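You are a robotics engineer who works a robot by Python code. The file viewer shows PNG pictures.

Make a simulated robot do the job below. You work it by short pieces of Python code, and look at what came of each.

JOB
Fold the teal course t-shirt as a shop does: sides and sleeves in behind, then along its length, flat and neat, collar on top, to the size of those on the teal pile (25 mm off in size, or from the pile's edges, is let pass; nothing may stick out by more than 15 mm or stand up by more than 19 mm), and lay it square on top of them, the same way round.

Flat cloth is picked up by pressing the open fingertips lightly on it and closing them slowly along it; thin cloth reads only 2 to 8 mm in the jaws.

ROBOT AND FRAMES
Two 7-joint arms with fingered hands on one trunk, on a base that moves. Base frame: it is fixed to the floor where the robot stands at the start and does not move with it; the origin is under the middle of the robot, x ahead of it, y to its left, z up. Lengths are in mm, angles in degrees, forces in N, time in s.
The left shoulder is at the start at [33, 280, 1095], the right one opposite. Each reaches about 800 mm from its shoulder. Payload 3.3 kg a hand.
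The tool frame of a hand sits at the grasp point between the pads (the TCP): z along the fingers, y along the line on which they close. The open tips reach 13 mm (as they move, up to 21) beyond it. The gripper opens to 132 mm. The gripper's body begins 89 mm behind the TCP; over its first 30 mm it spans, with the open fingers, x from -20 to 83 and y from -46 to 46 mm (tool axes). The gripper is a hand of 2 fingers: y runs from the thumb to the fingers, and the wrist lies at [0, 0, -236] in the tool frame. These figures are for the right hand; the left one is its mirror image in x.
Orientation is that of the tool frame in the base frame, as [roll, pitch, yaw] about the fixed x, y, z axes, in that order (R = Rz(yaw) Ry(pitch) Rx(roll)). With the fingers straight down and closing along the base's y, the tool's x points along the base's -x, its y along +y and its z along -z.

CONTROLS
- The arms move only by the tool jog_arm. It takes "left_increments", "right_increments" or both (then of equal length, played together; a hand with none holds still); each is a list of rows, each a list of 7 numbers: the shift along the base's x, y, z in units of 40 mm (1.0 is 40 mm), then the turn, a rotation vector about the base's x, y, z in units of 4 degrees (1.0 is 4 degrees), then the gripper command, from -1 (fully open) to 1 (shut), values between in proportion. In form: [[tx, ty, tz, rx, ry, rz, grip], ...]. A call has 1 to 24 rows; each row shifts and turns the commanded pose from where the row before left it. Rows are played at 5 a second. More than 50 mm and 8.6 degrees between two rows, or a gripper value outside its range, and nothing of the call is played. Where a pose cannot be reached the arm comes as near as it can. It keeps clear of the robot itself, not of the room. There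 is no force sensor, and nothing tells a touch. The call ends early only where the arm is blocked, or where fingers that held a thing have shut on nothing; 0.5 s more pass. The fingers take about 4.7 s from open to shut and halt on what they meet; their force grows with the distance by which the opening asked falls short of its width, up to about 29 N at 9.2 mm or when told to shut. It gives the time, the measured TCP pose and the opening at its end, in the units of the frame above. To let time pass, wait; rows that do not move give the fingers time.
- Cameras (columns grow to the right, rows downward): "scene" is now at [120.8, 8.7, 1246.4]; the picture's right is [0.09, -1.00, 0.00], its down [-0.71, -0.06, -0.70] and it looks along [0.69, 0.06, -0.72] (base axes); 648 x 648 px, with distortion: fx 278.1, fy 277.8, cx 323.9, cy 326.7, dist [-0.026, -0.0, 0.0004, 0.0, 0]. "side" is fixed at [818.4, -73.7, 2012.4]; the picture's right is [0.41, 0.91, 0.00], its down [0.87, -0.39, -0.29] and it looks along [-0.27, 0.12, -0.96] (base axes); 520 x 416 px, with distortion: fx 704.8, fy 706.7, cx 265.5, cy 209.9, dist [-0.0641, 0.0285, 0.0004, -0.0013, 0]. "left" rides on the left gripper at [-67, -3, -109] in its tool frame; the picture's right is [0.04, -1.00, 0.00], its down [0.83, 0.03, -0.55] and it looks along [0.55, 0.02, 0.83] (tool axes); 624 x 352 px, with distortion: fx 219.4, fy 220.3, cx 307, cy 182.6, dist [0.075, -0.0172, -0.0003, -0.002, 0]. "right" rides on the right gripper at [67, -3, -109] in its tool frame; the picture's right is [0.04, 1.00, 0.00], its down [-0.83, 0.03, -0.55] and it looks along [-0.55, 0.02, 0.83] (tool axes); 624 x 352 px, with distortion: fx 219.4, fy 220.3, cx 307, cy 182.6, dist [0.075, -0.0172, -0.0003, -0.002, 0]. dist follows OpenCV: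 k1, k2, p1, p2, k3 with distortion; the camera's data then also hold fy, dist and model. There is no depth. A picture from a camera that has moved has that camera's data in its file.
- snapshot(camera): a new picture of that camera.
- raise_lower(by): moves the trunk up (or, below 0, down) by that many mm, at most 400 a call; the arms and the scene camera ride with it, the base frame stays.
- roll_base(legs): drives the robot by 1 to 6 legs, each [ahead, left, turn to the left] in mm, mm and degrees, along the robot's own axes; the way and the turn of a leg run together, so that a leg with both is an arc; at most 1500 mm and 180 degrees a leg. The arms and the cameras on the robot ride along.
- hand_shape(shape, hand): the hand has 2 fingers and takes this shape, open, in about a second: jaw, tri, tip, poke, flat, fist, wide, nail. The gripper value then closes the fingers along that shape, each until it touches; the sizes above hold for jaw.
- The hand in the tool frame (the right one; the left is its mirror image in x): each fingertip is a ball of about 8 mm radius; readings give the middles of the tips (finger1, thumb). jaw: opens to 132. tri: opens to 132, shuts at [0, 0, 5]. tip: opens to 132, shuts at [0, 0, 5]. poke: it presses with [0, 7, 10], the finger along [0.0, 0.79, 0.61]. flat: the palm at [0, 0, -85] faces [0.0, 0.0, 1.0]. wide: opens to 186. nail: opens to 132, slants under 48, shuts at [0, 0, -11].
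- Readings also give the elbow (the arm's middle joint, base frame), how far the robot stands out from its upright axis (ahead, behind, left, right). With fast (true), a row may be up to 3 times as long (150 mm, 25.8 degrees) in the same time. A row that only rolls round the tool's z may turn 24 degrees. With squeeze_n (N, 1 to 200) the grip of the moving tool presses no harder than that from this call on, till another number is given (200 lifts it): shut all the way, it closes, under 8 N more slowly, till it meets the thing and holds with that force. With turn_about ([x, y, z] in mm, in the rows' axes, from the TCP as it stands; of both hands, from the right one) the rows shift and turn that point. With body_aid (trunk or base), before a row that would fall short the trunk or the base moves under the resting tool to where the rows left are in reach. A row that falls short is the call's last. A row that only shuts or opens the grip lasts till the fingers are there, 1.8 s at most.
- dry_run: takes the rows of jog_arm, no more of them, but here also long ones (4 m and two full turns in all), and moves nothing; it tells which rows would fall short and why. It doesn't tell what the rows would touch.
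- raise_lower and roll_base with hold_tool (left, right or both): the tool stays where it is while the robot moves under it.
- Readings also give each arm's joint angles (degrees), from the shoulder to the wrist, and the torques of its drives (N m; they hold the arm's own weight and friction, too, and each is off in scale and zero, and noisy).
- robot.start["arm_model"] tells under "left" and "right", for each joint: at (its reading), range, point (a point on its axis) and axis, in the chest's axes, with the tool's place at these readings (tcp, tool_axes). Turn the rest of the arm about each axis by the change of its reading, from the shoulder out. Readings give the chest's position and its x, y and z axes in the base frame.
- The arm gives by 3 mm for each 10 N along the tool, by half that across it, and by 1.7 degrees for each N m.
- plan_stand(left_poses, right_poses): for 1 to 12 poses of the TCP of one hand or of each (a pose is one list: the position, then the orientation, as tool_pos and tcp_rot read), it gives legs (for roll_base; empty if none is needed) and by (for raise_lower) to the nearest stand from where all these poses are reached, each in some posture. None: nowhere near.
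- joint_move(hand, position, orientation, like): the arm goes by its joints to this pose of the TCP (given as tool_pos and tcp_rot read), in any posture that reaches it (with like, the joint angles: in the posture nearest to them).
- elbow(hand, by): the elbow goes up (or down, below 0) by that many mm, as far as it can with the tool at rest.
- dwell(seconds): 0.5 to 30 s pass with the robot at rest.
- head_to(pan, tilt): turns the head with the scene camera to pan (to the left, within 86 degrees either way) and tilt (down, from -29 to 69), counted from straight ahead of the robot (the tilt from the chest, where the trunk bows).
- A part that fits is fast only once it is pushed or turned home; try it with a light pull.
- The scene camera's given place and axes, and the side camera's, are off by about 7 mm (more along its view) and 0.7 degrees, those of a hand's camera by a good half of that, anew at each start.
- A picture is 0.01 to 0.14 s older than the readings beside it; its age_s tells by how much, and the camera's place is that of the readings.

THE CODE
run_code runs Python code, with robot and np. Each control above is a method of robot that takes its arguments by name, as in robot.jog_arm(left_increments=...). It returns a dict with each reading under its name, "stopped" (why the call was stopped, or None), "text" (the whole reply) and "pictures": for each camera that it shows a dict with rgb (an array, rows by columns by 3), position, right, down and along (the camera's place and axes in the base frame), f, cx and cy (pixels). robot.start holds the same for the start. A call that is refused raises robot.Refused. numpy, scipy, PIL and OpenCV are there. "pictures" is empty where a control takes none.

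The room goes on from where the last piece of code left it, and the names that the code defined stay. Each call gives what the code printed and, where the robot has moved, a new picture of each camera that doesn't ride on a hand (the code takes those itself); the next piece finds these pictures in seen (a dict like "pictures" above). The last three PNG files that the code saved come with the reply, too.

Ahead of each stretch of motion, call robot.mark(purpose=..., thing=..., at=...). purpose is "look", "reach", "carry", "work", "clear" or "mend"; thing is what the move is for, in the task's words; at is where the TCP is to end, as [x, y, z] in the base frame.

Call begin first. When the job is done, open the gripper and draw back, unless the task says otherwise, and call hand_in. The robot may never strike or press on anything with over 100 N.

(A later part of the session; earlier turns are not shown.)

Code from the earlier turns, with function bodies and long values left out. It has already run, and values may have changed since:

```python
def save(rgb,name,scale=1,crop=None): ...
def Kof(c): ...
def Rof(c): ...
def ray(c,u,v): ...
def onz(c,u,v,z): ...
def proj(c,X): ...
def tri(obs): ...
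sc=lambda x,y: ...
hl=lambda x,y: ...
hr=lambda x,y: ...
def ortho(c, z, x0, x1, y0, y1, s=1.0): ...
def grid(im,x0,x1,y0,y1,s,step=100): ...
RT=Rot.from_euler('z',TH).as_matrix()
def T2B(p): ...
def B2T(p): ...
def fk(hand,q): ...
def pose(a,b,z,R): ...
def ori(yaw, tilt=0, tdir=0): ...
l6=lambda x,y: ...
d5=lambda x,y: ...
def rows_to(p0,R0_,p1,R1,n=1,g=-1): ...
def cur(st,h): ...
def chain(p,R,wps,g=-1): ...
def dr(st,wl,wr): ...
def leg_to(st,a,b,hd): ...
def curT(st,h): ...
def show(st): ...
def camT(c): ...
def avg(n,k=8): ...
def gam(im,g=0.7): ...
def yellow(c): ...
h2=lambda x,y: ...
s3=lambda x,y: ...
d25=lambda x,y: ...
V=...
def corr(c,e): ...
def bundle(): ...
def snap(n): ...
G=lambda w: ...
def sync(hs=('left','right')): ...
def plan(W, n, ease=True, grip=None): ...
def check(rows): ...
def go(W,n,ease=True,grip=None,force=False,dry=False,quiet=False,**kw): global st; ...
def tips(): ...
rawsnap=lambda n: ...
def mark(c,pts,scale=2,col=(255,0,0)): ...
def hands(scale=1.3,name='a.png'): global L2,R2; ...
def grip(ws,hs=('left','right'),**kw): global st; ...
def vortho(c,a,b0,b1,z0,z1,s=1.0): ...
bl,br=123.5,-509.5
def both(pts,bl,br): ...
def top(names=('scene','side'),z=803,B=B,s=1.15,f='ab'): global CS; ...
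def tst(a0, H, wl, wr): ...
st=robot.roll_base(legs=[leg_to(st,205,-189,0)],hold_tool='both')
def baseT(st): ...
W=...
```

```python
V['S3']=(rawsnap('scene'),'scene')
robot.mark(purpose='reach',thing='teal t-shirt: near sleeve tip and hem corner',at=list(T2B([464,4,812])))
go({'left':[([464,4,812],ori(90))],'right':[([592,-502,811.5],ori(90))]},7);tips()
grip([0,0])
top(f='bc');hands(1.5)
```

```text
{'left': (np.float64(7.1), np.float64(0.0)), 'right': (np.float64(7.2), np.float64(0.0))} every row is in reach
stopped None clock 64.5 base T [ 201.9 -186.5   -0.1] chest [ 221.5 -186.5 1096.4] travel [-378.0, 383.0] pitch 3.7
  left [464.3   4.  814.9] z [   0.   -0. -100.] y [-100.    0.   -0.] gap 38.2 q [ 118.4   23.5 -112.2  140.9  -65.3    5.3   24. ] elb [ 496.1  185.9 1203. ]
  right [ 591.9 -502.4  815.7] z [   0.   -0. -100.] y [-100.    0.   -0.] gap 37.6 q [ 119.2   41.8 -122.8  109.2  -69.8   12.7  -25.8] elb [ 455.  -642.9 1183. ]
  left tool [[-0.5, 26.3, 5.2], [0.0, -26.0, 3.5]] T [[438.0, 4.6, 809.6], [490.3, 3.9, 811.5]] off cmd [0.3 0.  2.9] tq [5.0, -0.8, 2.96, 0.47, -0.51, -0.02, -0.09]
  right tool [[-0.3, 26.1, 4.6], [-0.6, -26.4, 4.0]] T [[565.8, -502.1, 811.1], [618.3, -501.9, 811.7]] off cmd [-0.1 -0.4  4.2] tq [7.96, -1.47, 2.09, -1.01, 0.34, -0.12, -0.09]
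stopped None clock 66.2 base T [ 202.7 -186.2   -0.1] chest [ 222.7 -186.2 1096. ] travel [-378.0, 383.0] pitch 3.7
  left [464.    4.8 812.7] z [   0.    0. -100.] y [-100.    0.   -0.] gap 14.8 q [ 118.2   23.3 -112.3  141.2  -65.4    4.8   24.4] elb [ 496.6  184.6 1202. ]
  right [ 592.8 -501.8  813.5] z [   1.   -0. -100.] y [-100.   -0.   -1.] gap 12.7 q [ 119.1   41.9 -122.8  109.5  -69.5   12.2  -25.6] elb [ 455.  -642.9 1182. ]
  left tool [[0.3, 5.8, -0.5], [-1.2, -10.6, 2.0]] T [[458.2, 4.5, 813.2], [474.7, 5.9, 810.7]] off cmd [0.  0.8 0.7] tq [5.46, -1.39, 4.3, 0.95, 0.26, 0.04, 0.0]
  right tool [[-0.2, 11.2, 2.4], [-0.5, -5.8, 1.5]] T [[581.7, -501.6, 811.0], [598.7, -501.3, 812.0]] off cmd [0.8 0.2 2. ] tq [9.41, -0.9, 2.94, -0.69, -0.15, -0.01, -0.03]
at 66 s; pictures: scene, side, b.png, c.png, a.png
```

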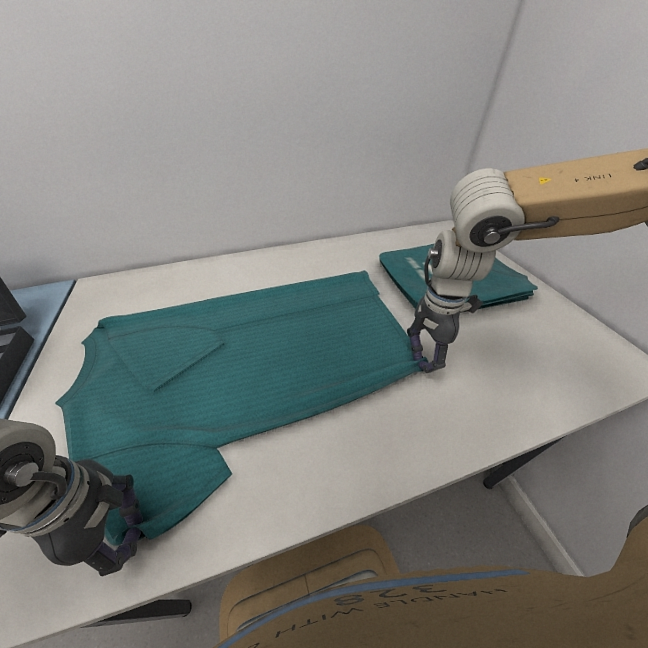

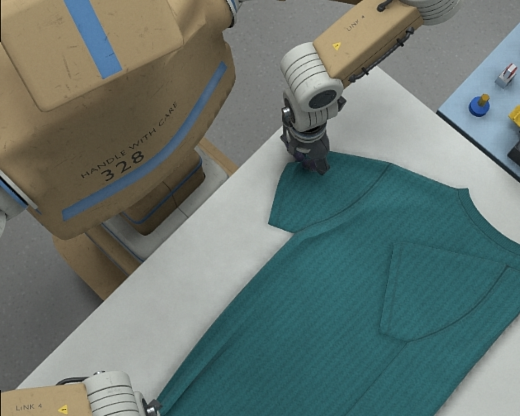

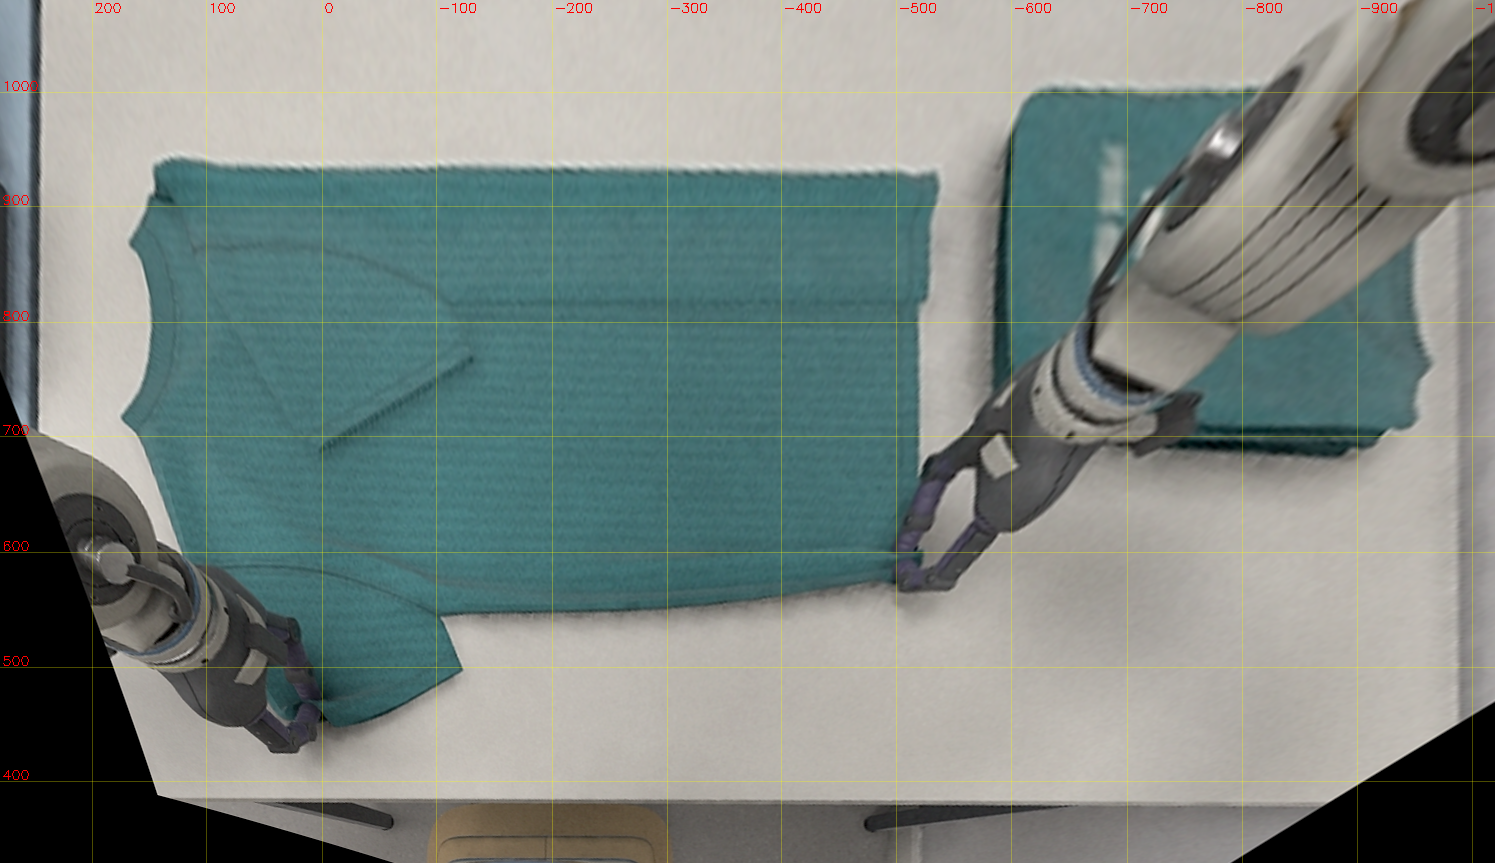

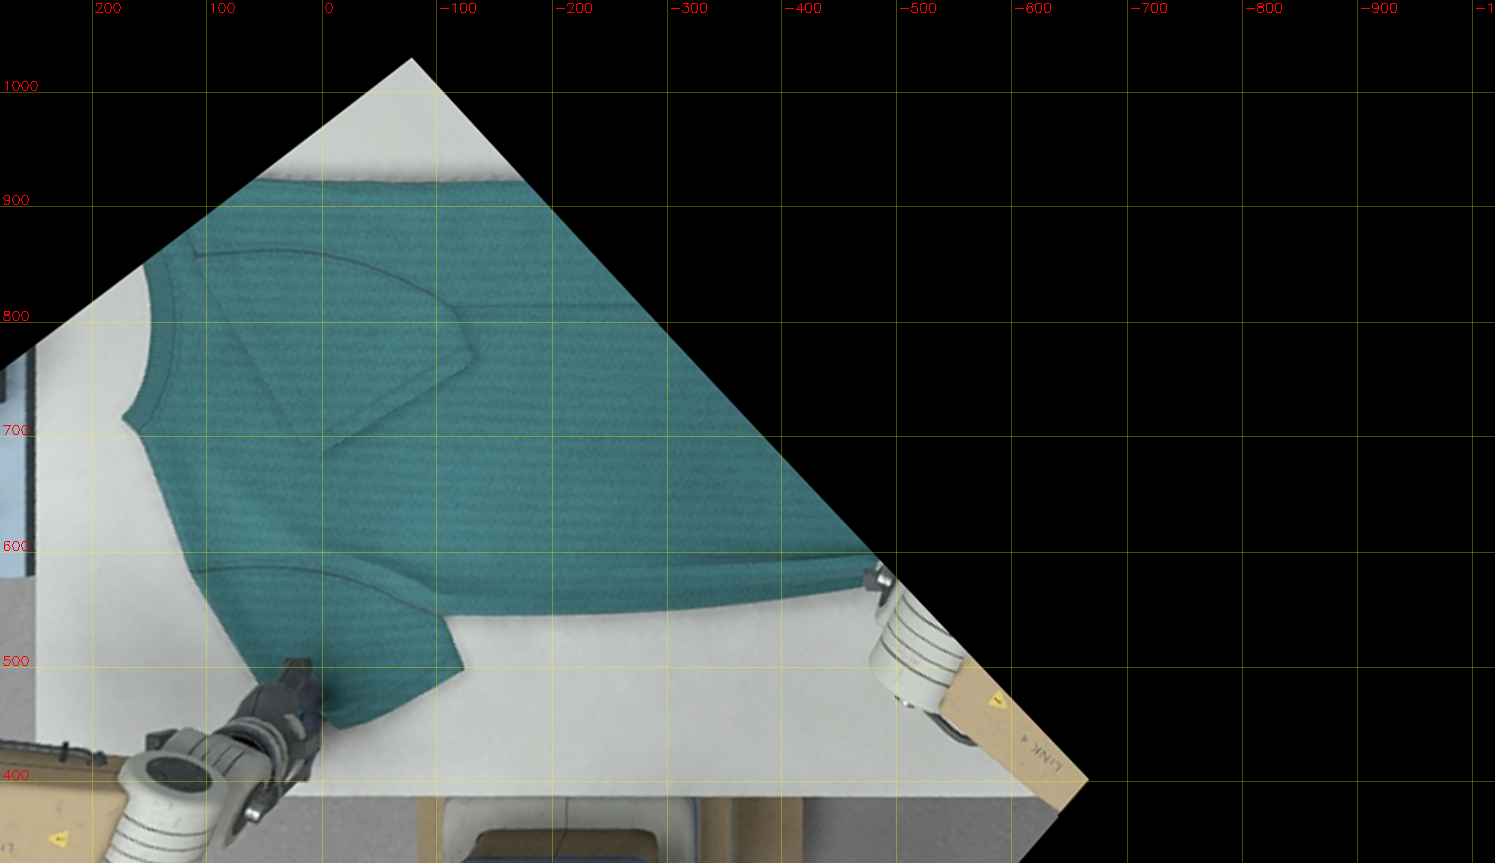

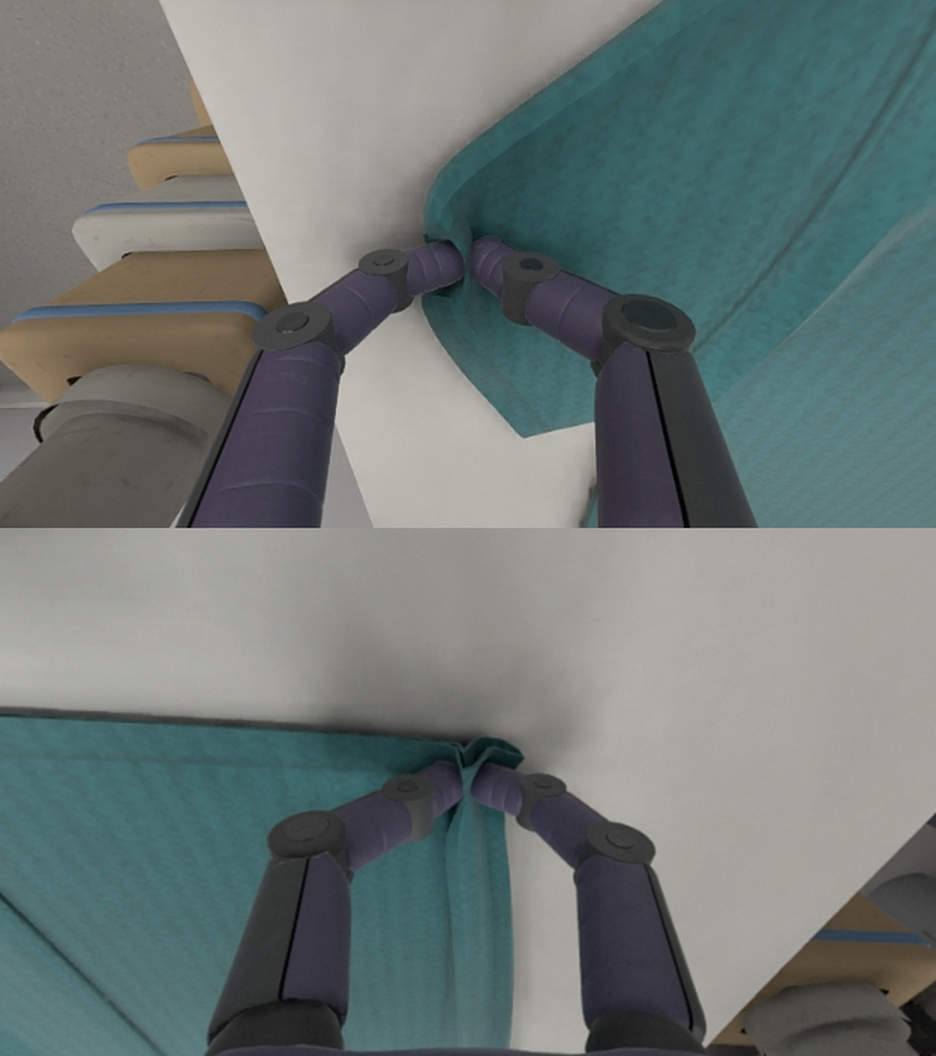

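```python
robot.mark(purpose='work',thing='teal t-shirt: fold the second side and sleeve in',at=list(T2B([795,2,834])))
Lw=[([474,4,862],ori(90)),([520,4,935],ori(90)),([640,4,982],ori(90,3)),([740,3,935],ori(90,11)),([783,2,872],ori(90,17)),([795,2,835],ori(90,19))]
Rw=[([595,-503,830],ori(90)),([608,-504,852],ori(90)),([636,-505,866],ori(90)),([656,-505,854],ori(90)),([665,-505,839],ori(90)),([668,-505,829],ori(90))]
go({'left':Lw,'right':Rw},24);tips()
top(f='bc');hands(1.5)
```

```text
{'left': (np.float64(26.0), np.float64(1.9)), 'right': (np.float64(7.7), np.float64(0.0))} every row is in reach
stopped None clock 72.1 base T [ 204.1 -186.7   -0.1] chest [ 224.6 -186.7 1094.8] travel [-378.0, 383.0] pitch 3.9
  left [795.    2.7 834.4] z [ 33.   0. -94.] y [-94.   0. -33.] gap 12.0 q [ 112.3    7.8 -126.5   63.9  -56.2   14.5  -29.3] elb [ 520.9  111.3 1172. ]
  right [ 668.6 -505.9  828.3] z [   0.   -0. -100.] y [-100.   -0.   -0.] gap 12.3 q [ 117.8   31.1 -125.8   84.2  -69.4   22.4  -39.3] elb [ 484.  -597.6 1187. ]
  left tool [[-0.3, 5.5, 1.2], [0.5, -9.8, 2.3]] T [[790.2, 3.0, 831.5], [805.1, 2.1, 835.4]] off cmd [ 0.   0.7 -0.6] tq [11.06, 0.13, 4.79, -1.48, 0.35, -0.32, 0.01]
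  right tool [[0.6, 9.7, 1.7], [-0.4, -7.1, 1.9]] T [[658.9, -506.5, 826.6], [675.7, -505.5, 826.4]] off cmd [ 0.6 -0.9 -0.7] tq [14.63, -0.45, 4.14, -2.22, -0.06, -0.1, -0.03]
at 72 s; pictures: scene, side, b.png, c.png, a.png
```

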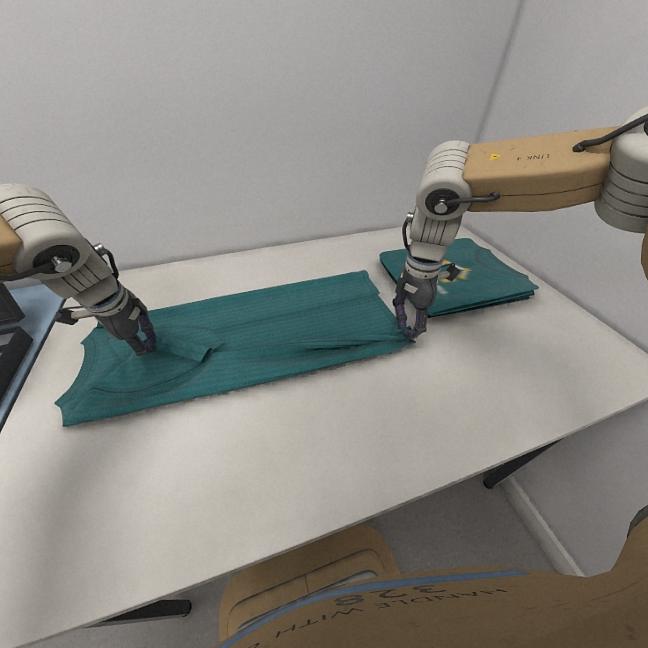

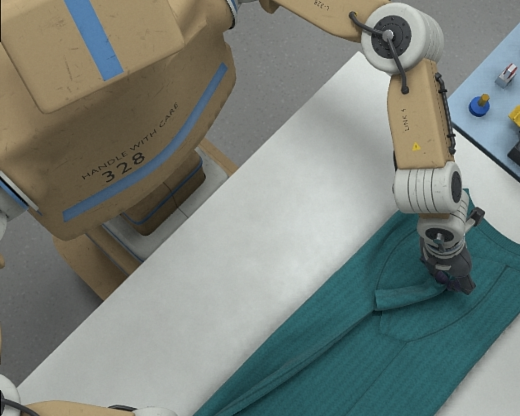

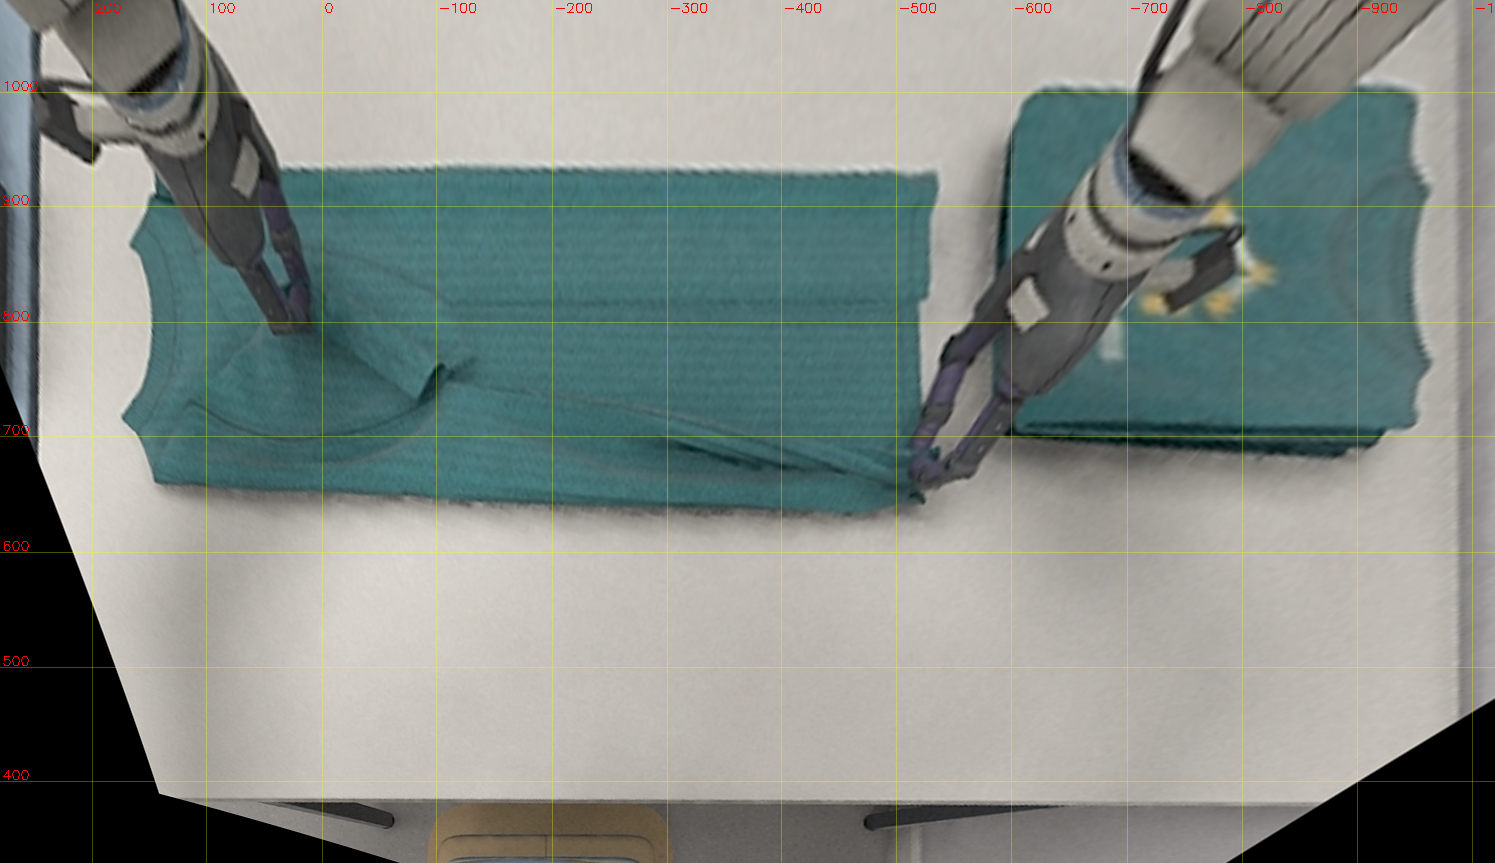

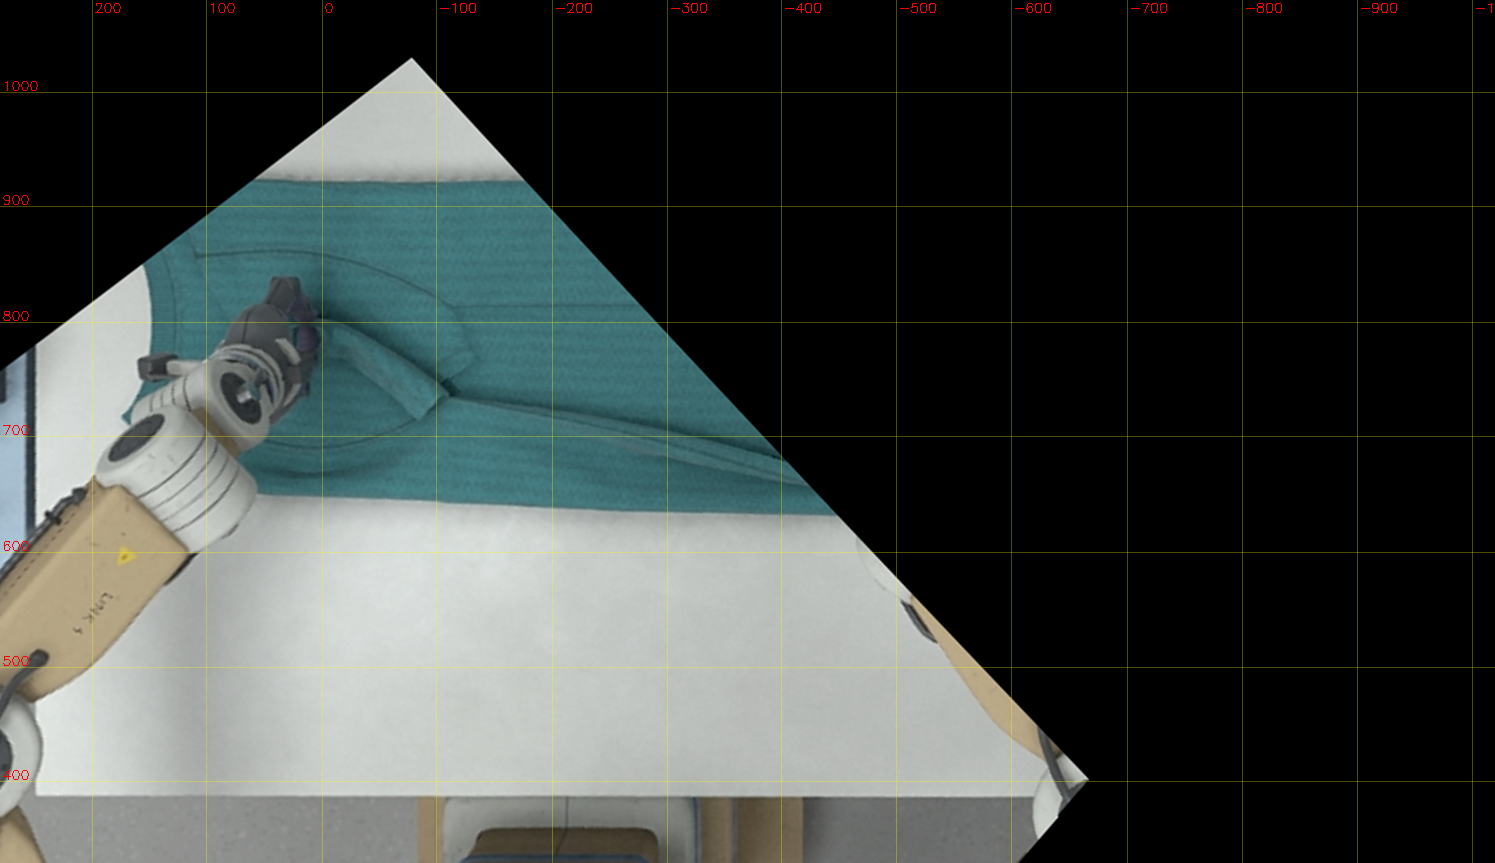

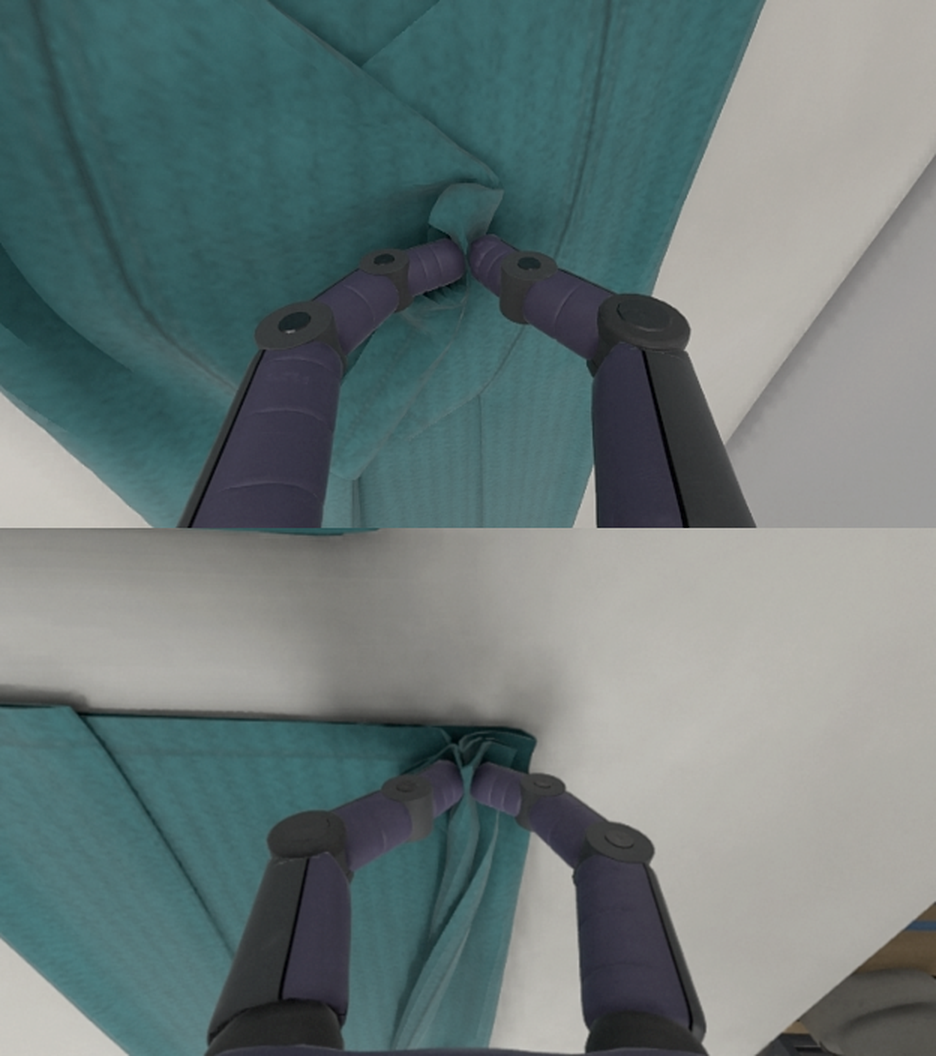

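```python
go({'left':[([793,2,842],ori(90,17))],'right':[([681,-506,838],ori(90,-6))]},4,ease=False,quiet=True)
robot.mark(purpose='clear',thing='teal t-shirt: second side fold',at=list(T2B([822,2,850])))
go({'left':[([822,2,852],ori(90,21))],'right':[([710,-506,846],ori(90,0))]},9,ease=False,grip={'left':G(50),'right':G(50)});tips()
top(f='bc');hands(1.5)
```

```text
{'left': (np.float64(3.4), np.float64(0.4)), 'right': (np.float64(3.3), np.float64(0.7))} every row is in reach
stopped None clock 75.7 base T [ 204.3 -186.6   -0.1] chest [ 224.9 -186.6 1095.8] travel [-378.0, 383.0] pitch 3.9
  left [823.    2.5 851.8] z [ 36.  -0. -93.] y [-93.   0. -36.] gap 50.4 q [ 110.7    4.2 -125.9   52.1  -57.7   17.9  -35.6] elb [ 523.9   92.7 1166.1]
  right [ 711.7 -506.   845.3] z [  -0.   -0. -100.] y [-100.   -0.    0.] gap 50.5 q [ 116.4   22.  -129.9   65.   -70.3   31.8  -49. ] elb [ 501.9 -555.3 1187. ]
  left tool [[-0.1, 33.1, 5.4], [0.1, -33.0, 4.1]] T [[794.0, 2.6, 835.0], [855.3, 2.4, 859.7]] off cmd [ 1.   0.5 -0.2] tq [11.54, 0.19, 4.55, -1.61, 0.54, -0.28, 0.01]
  right tool [[0.3, 32.8, 4.4], [-0.4, -33.9, 4.0]] T [[678.9, -506.4, 841.0], [745.6, -505.5, 841.2]] off cmd [ 1.7  0.  -0.7] tq [16.34, 0.32, 3.45, -2.53, 0.05, -0.12, -0.01]
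at 76 s; pictures: scene, side, b.png, c.png, a.png
```

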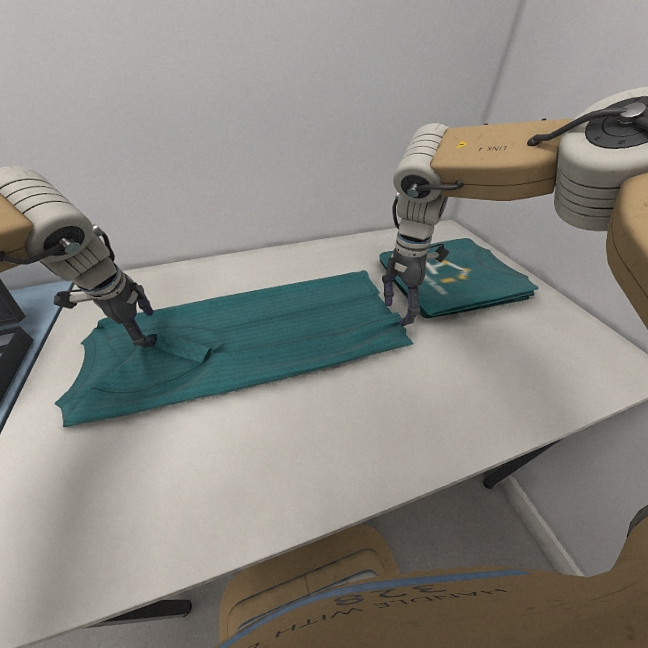

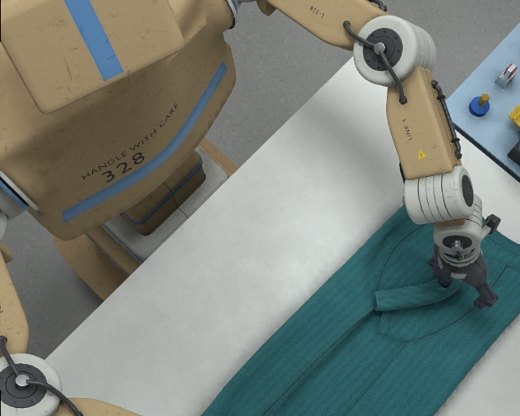

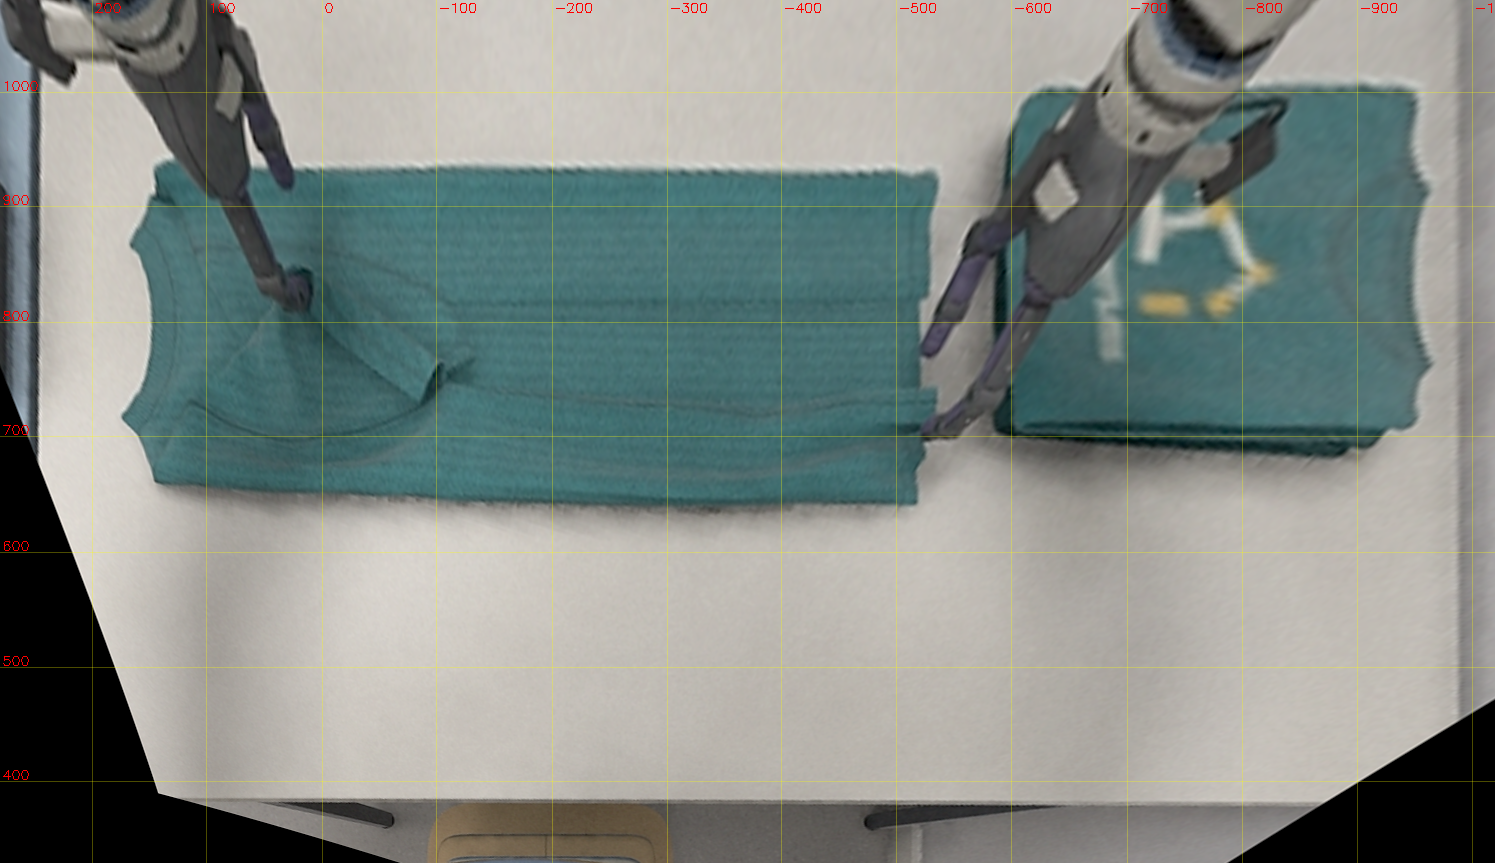

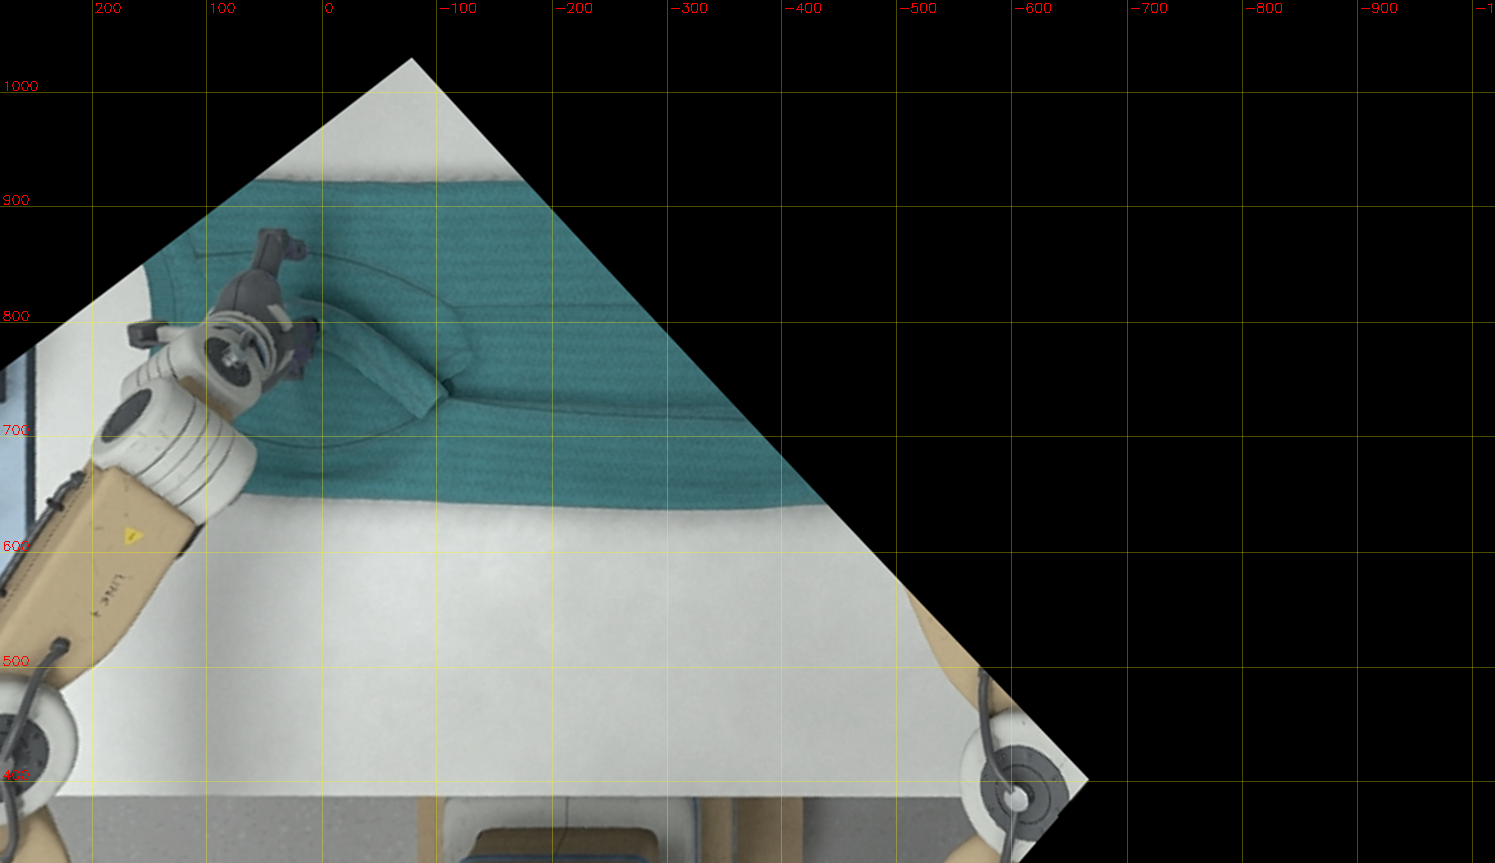

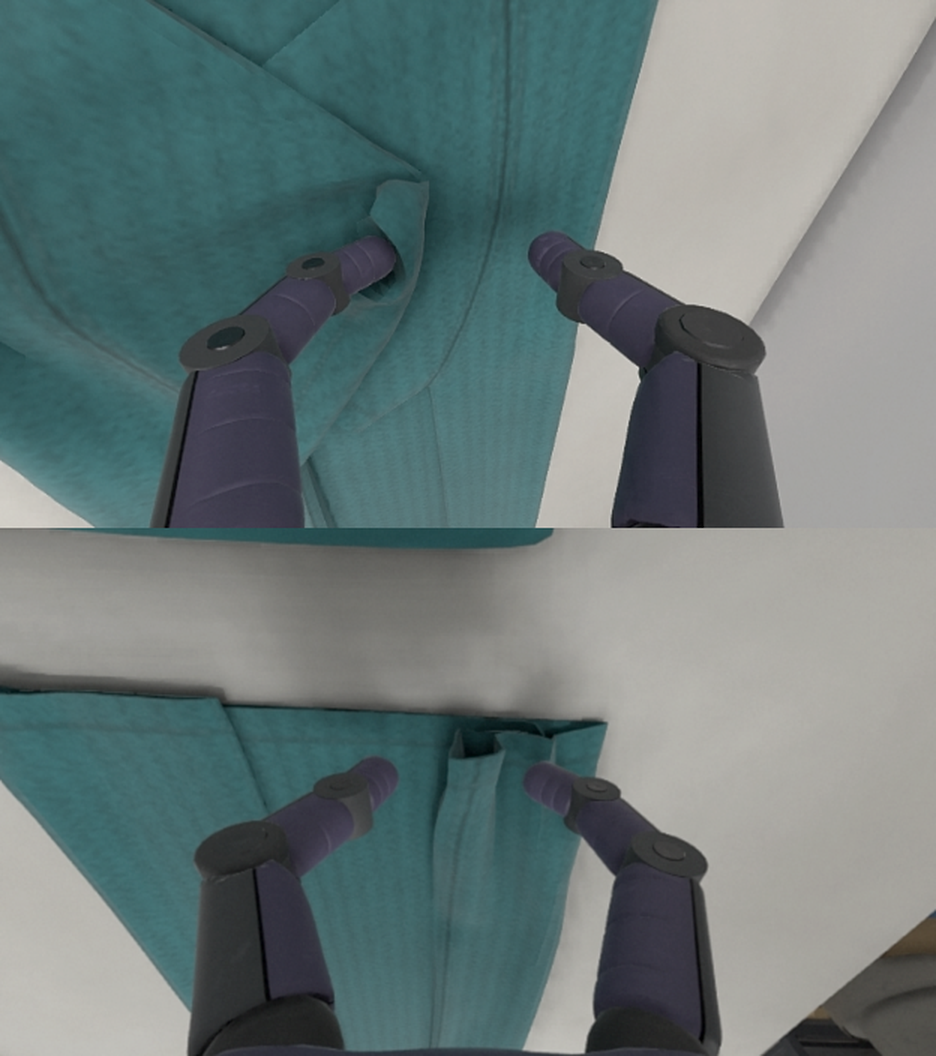

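```python
L2=avg('left',4);R2=avg('right',4);S2=avg('scene',6)
save(gam(L2['rgb']),'a.png',5,(130,70,390,340));save(gam(R2['rgb']),'b.png',5,(230,90,430,340));save(gam(S2['rgb']),'c.png',4,(40,260,440,440))
```

```text
at 76 s; pictures: a.png, b.png, c.png
```

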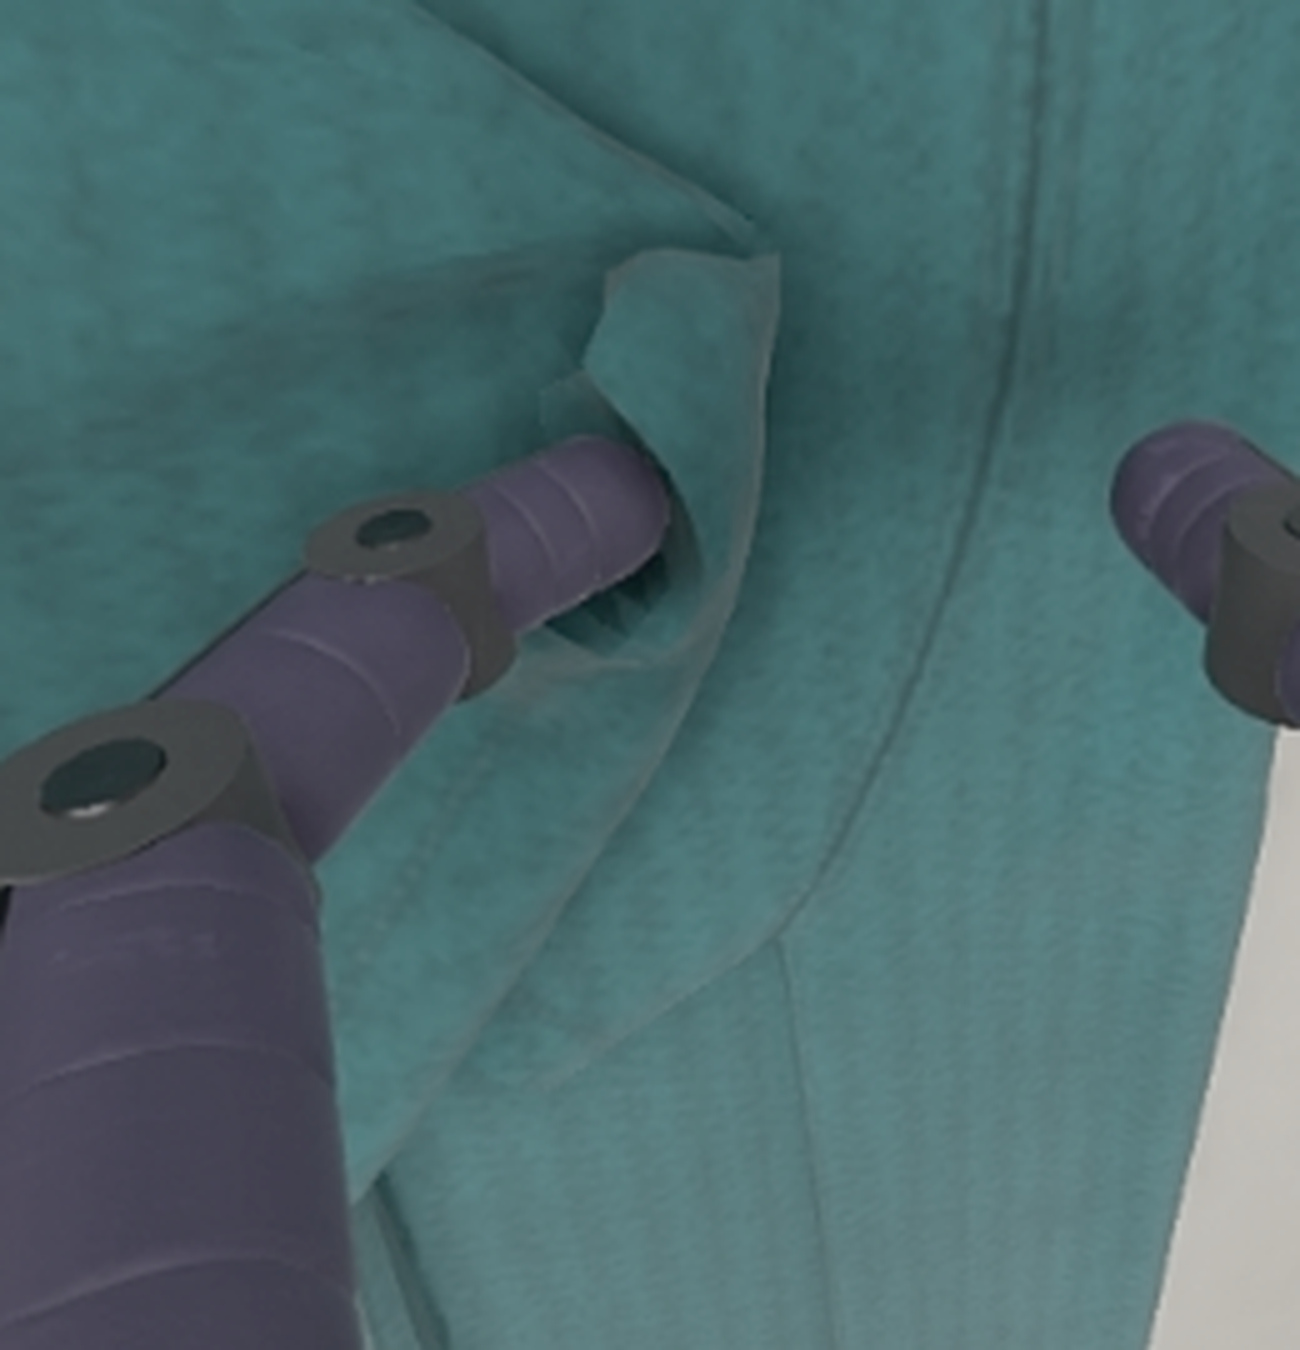

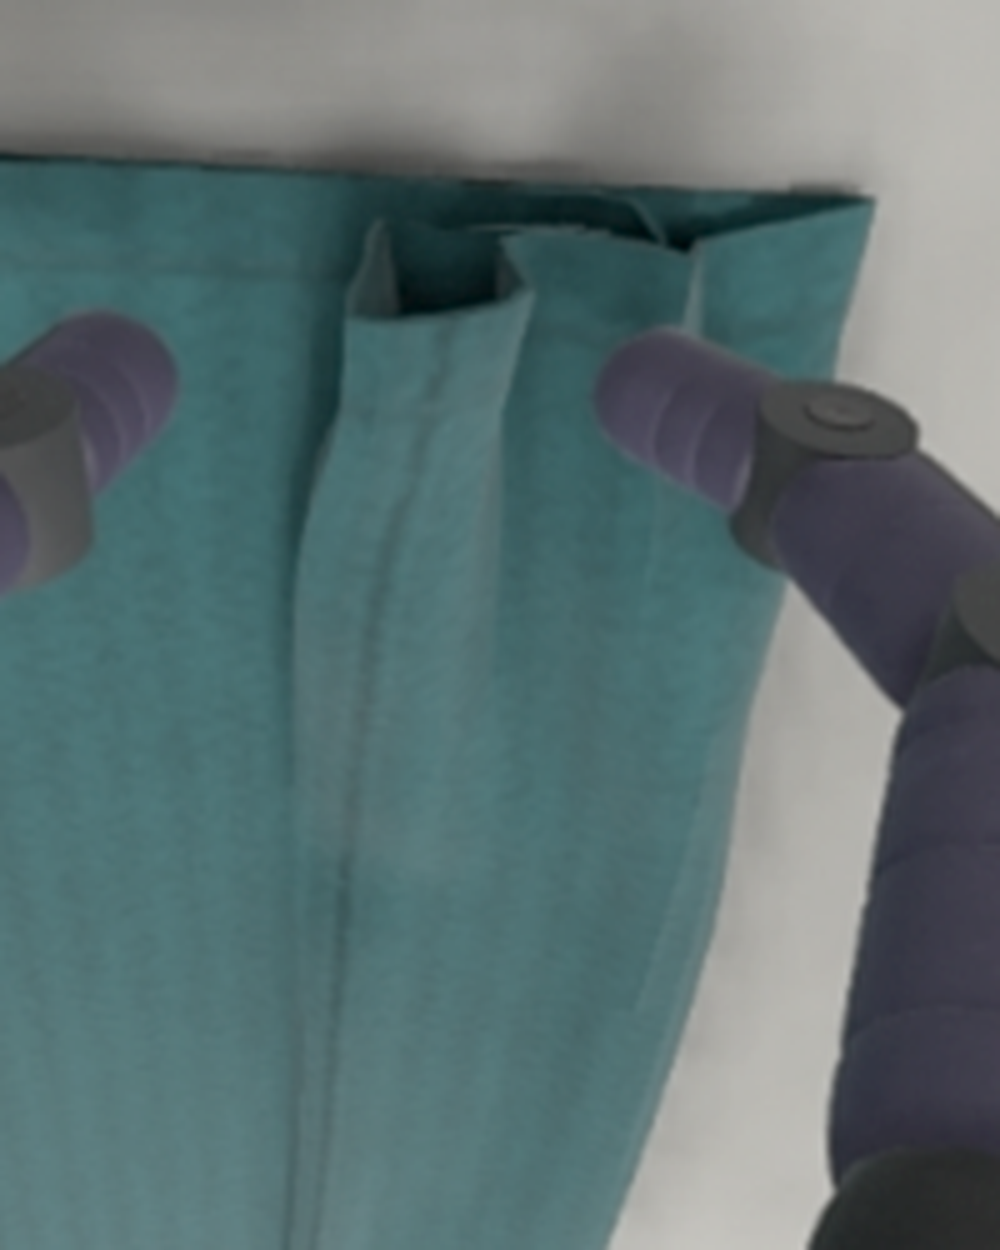

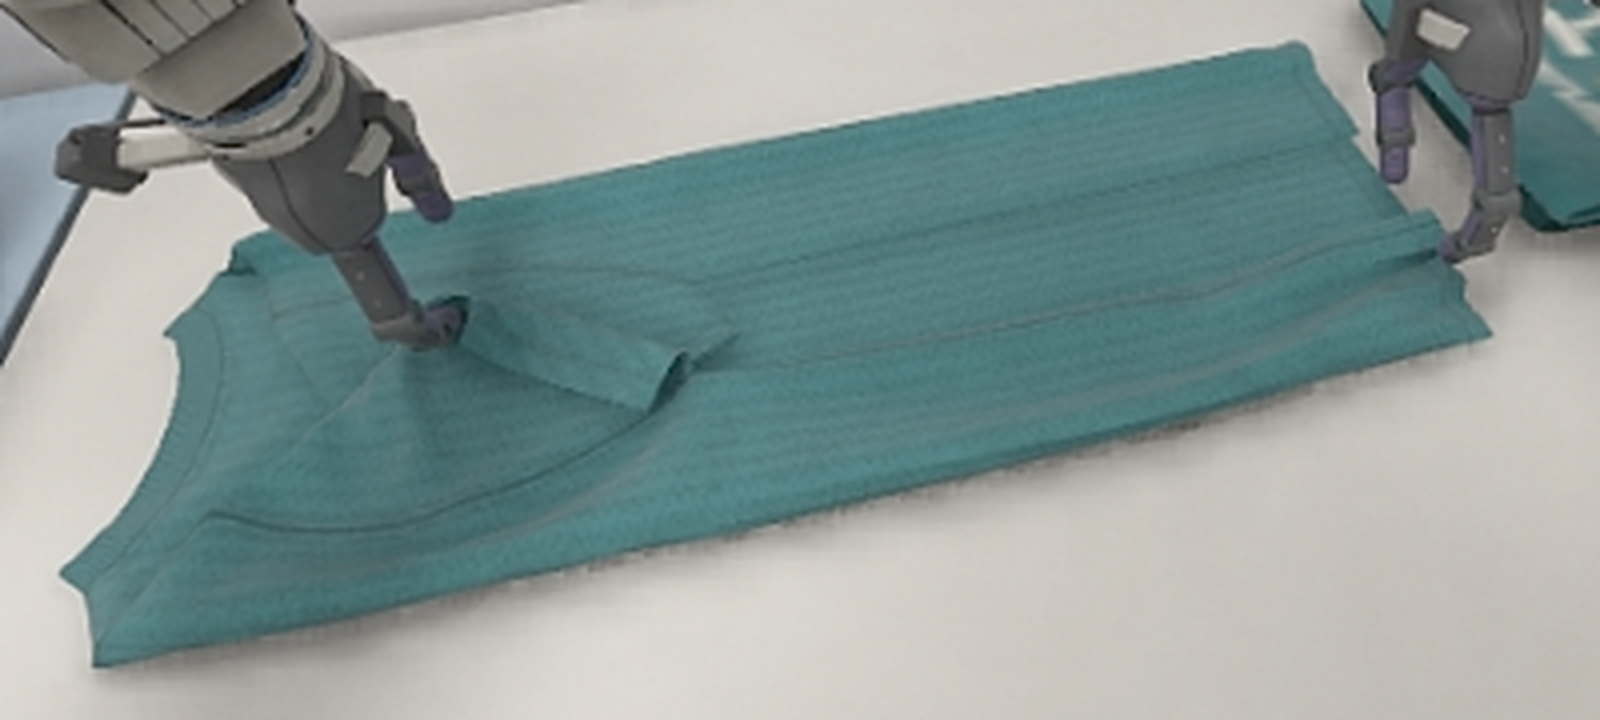

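```python
robot.mark(purpose='work',thing='teal t-shirt: stroke the curled sleeve edge and hem flap flat',at=list(T2B([860,-12,858])))
go({'left':[([835,-3,853],ori(90,23)),([848,-9,855],ori(90,25)),([860,-14,857],ori(90,27))],
    'right':[([716,-503,826],ori(90,0)),([750,-503,825],ori(90,5)),([785,-503,829],ori(90,13))]},12);tips()
L2=avg('left',3);R2=avg('right',3);S2=avg('scene',4)
save(gam(np.vstack([L2['rgb'],R2['rgb']])),'a.png',2);save(gam(S2['rgb']),'c.png',4,(40,260,440,440))
```

```text
{'left': (np.float64(5.6), np.float64(0.8)), 'right': (np.float64(11.9), np.float64(2.0))} every row is in reach
stopped None clock 79.3 base T [ 204.4 -186.7   -0.1] chest [ 224.9 -186.7 1095.8] travel [-378.0, 383.0] pitch 3.9
  left [860.5 -14.  857. ] z [ 46.  -0. -89.] y [-89.   0. -46.] gap 50.4 q [ 107.8   -1.2 -128.2   42.1  -53.5   16.9  -36.7] elb [ 525.5   65.9 1150. ]
  right [ 785.6 -502.7  829. ] z [ 22.   0. -97.] y [-97.  -0. -22.] gap 50.7 q [ 111.3   21.  -128.3   58.6  -59.5   21.9  -48. ] elb [ 510.6 -550.2 1164. ]
  left tool [[-0.1, 33.1, 5.4], [0.1, -33.0, 4.1]] T [[833.5, -13.8, 837.1], [891.8, -14.3, 868.4]] off cmd [ 0.5 -0.   0. ] tq [10.96, 0.14, 3.15, -2.6, 0.59, -0.21, -0.04]
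  right tool [[0.3, 32.8, 4.4], [-0.4, -33.9, 4.0]] T [[754.7, -503.1, 817.3], [819.5, -502.2, 832.7]] off cmd [0.6 0.3 0. ] tq [16.54, 0.11, 3.15, -3.26, 0.24, -0.11, -0.06]
at 79 s; pictures: scene, side, a.png, c.png
```

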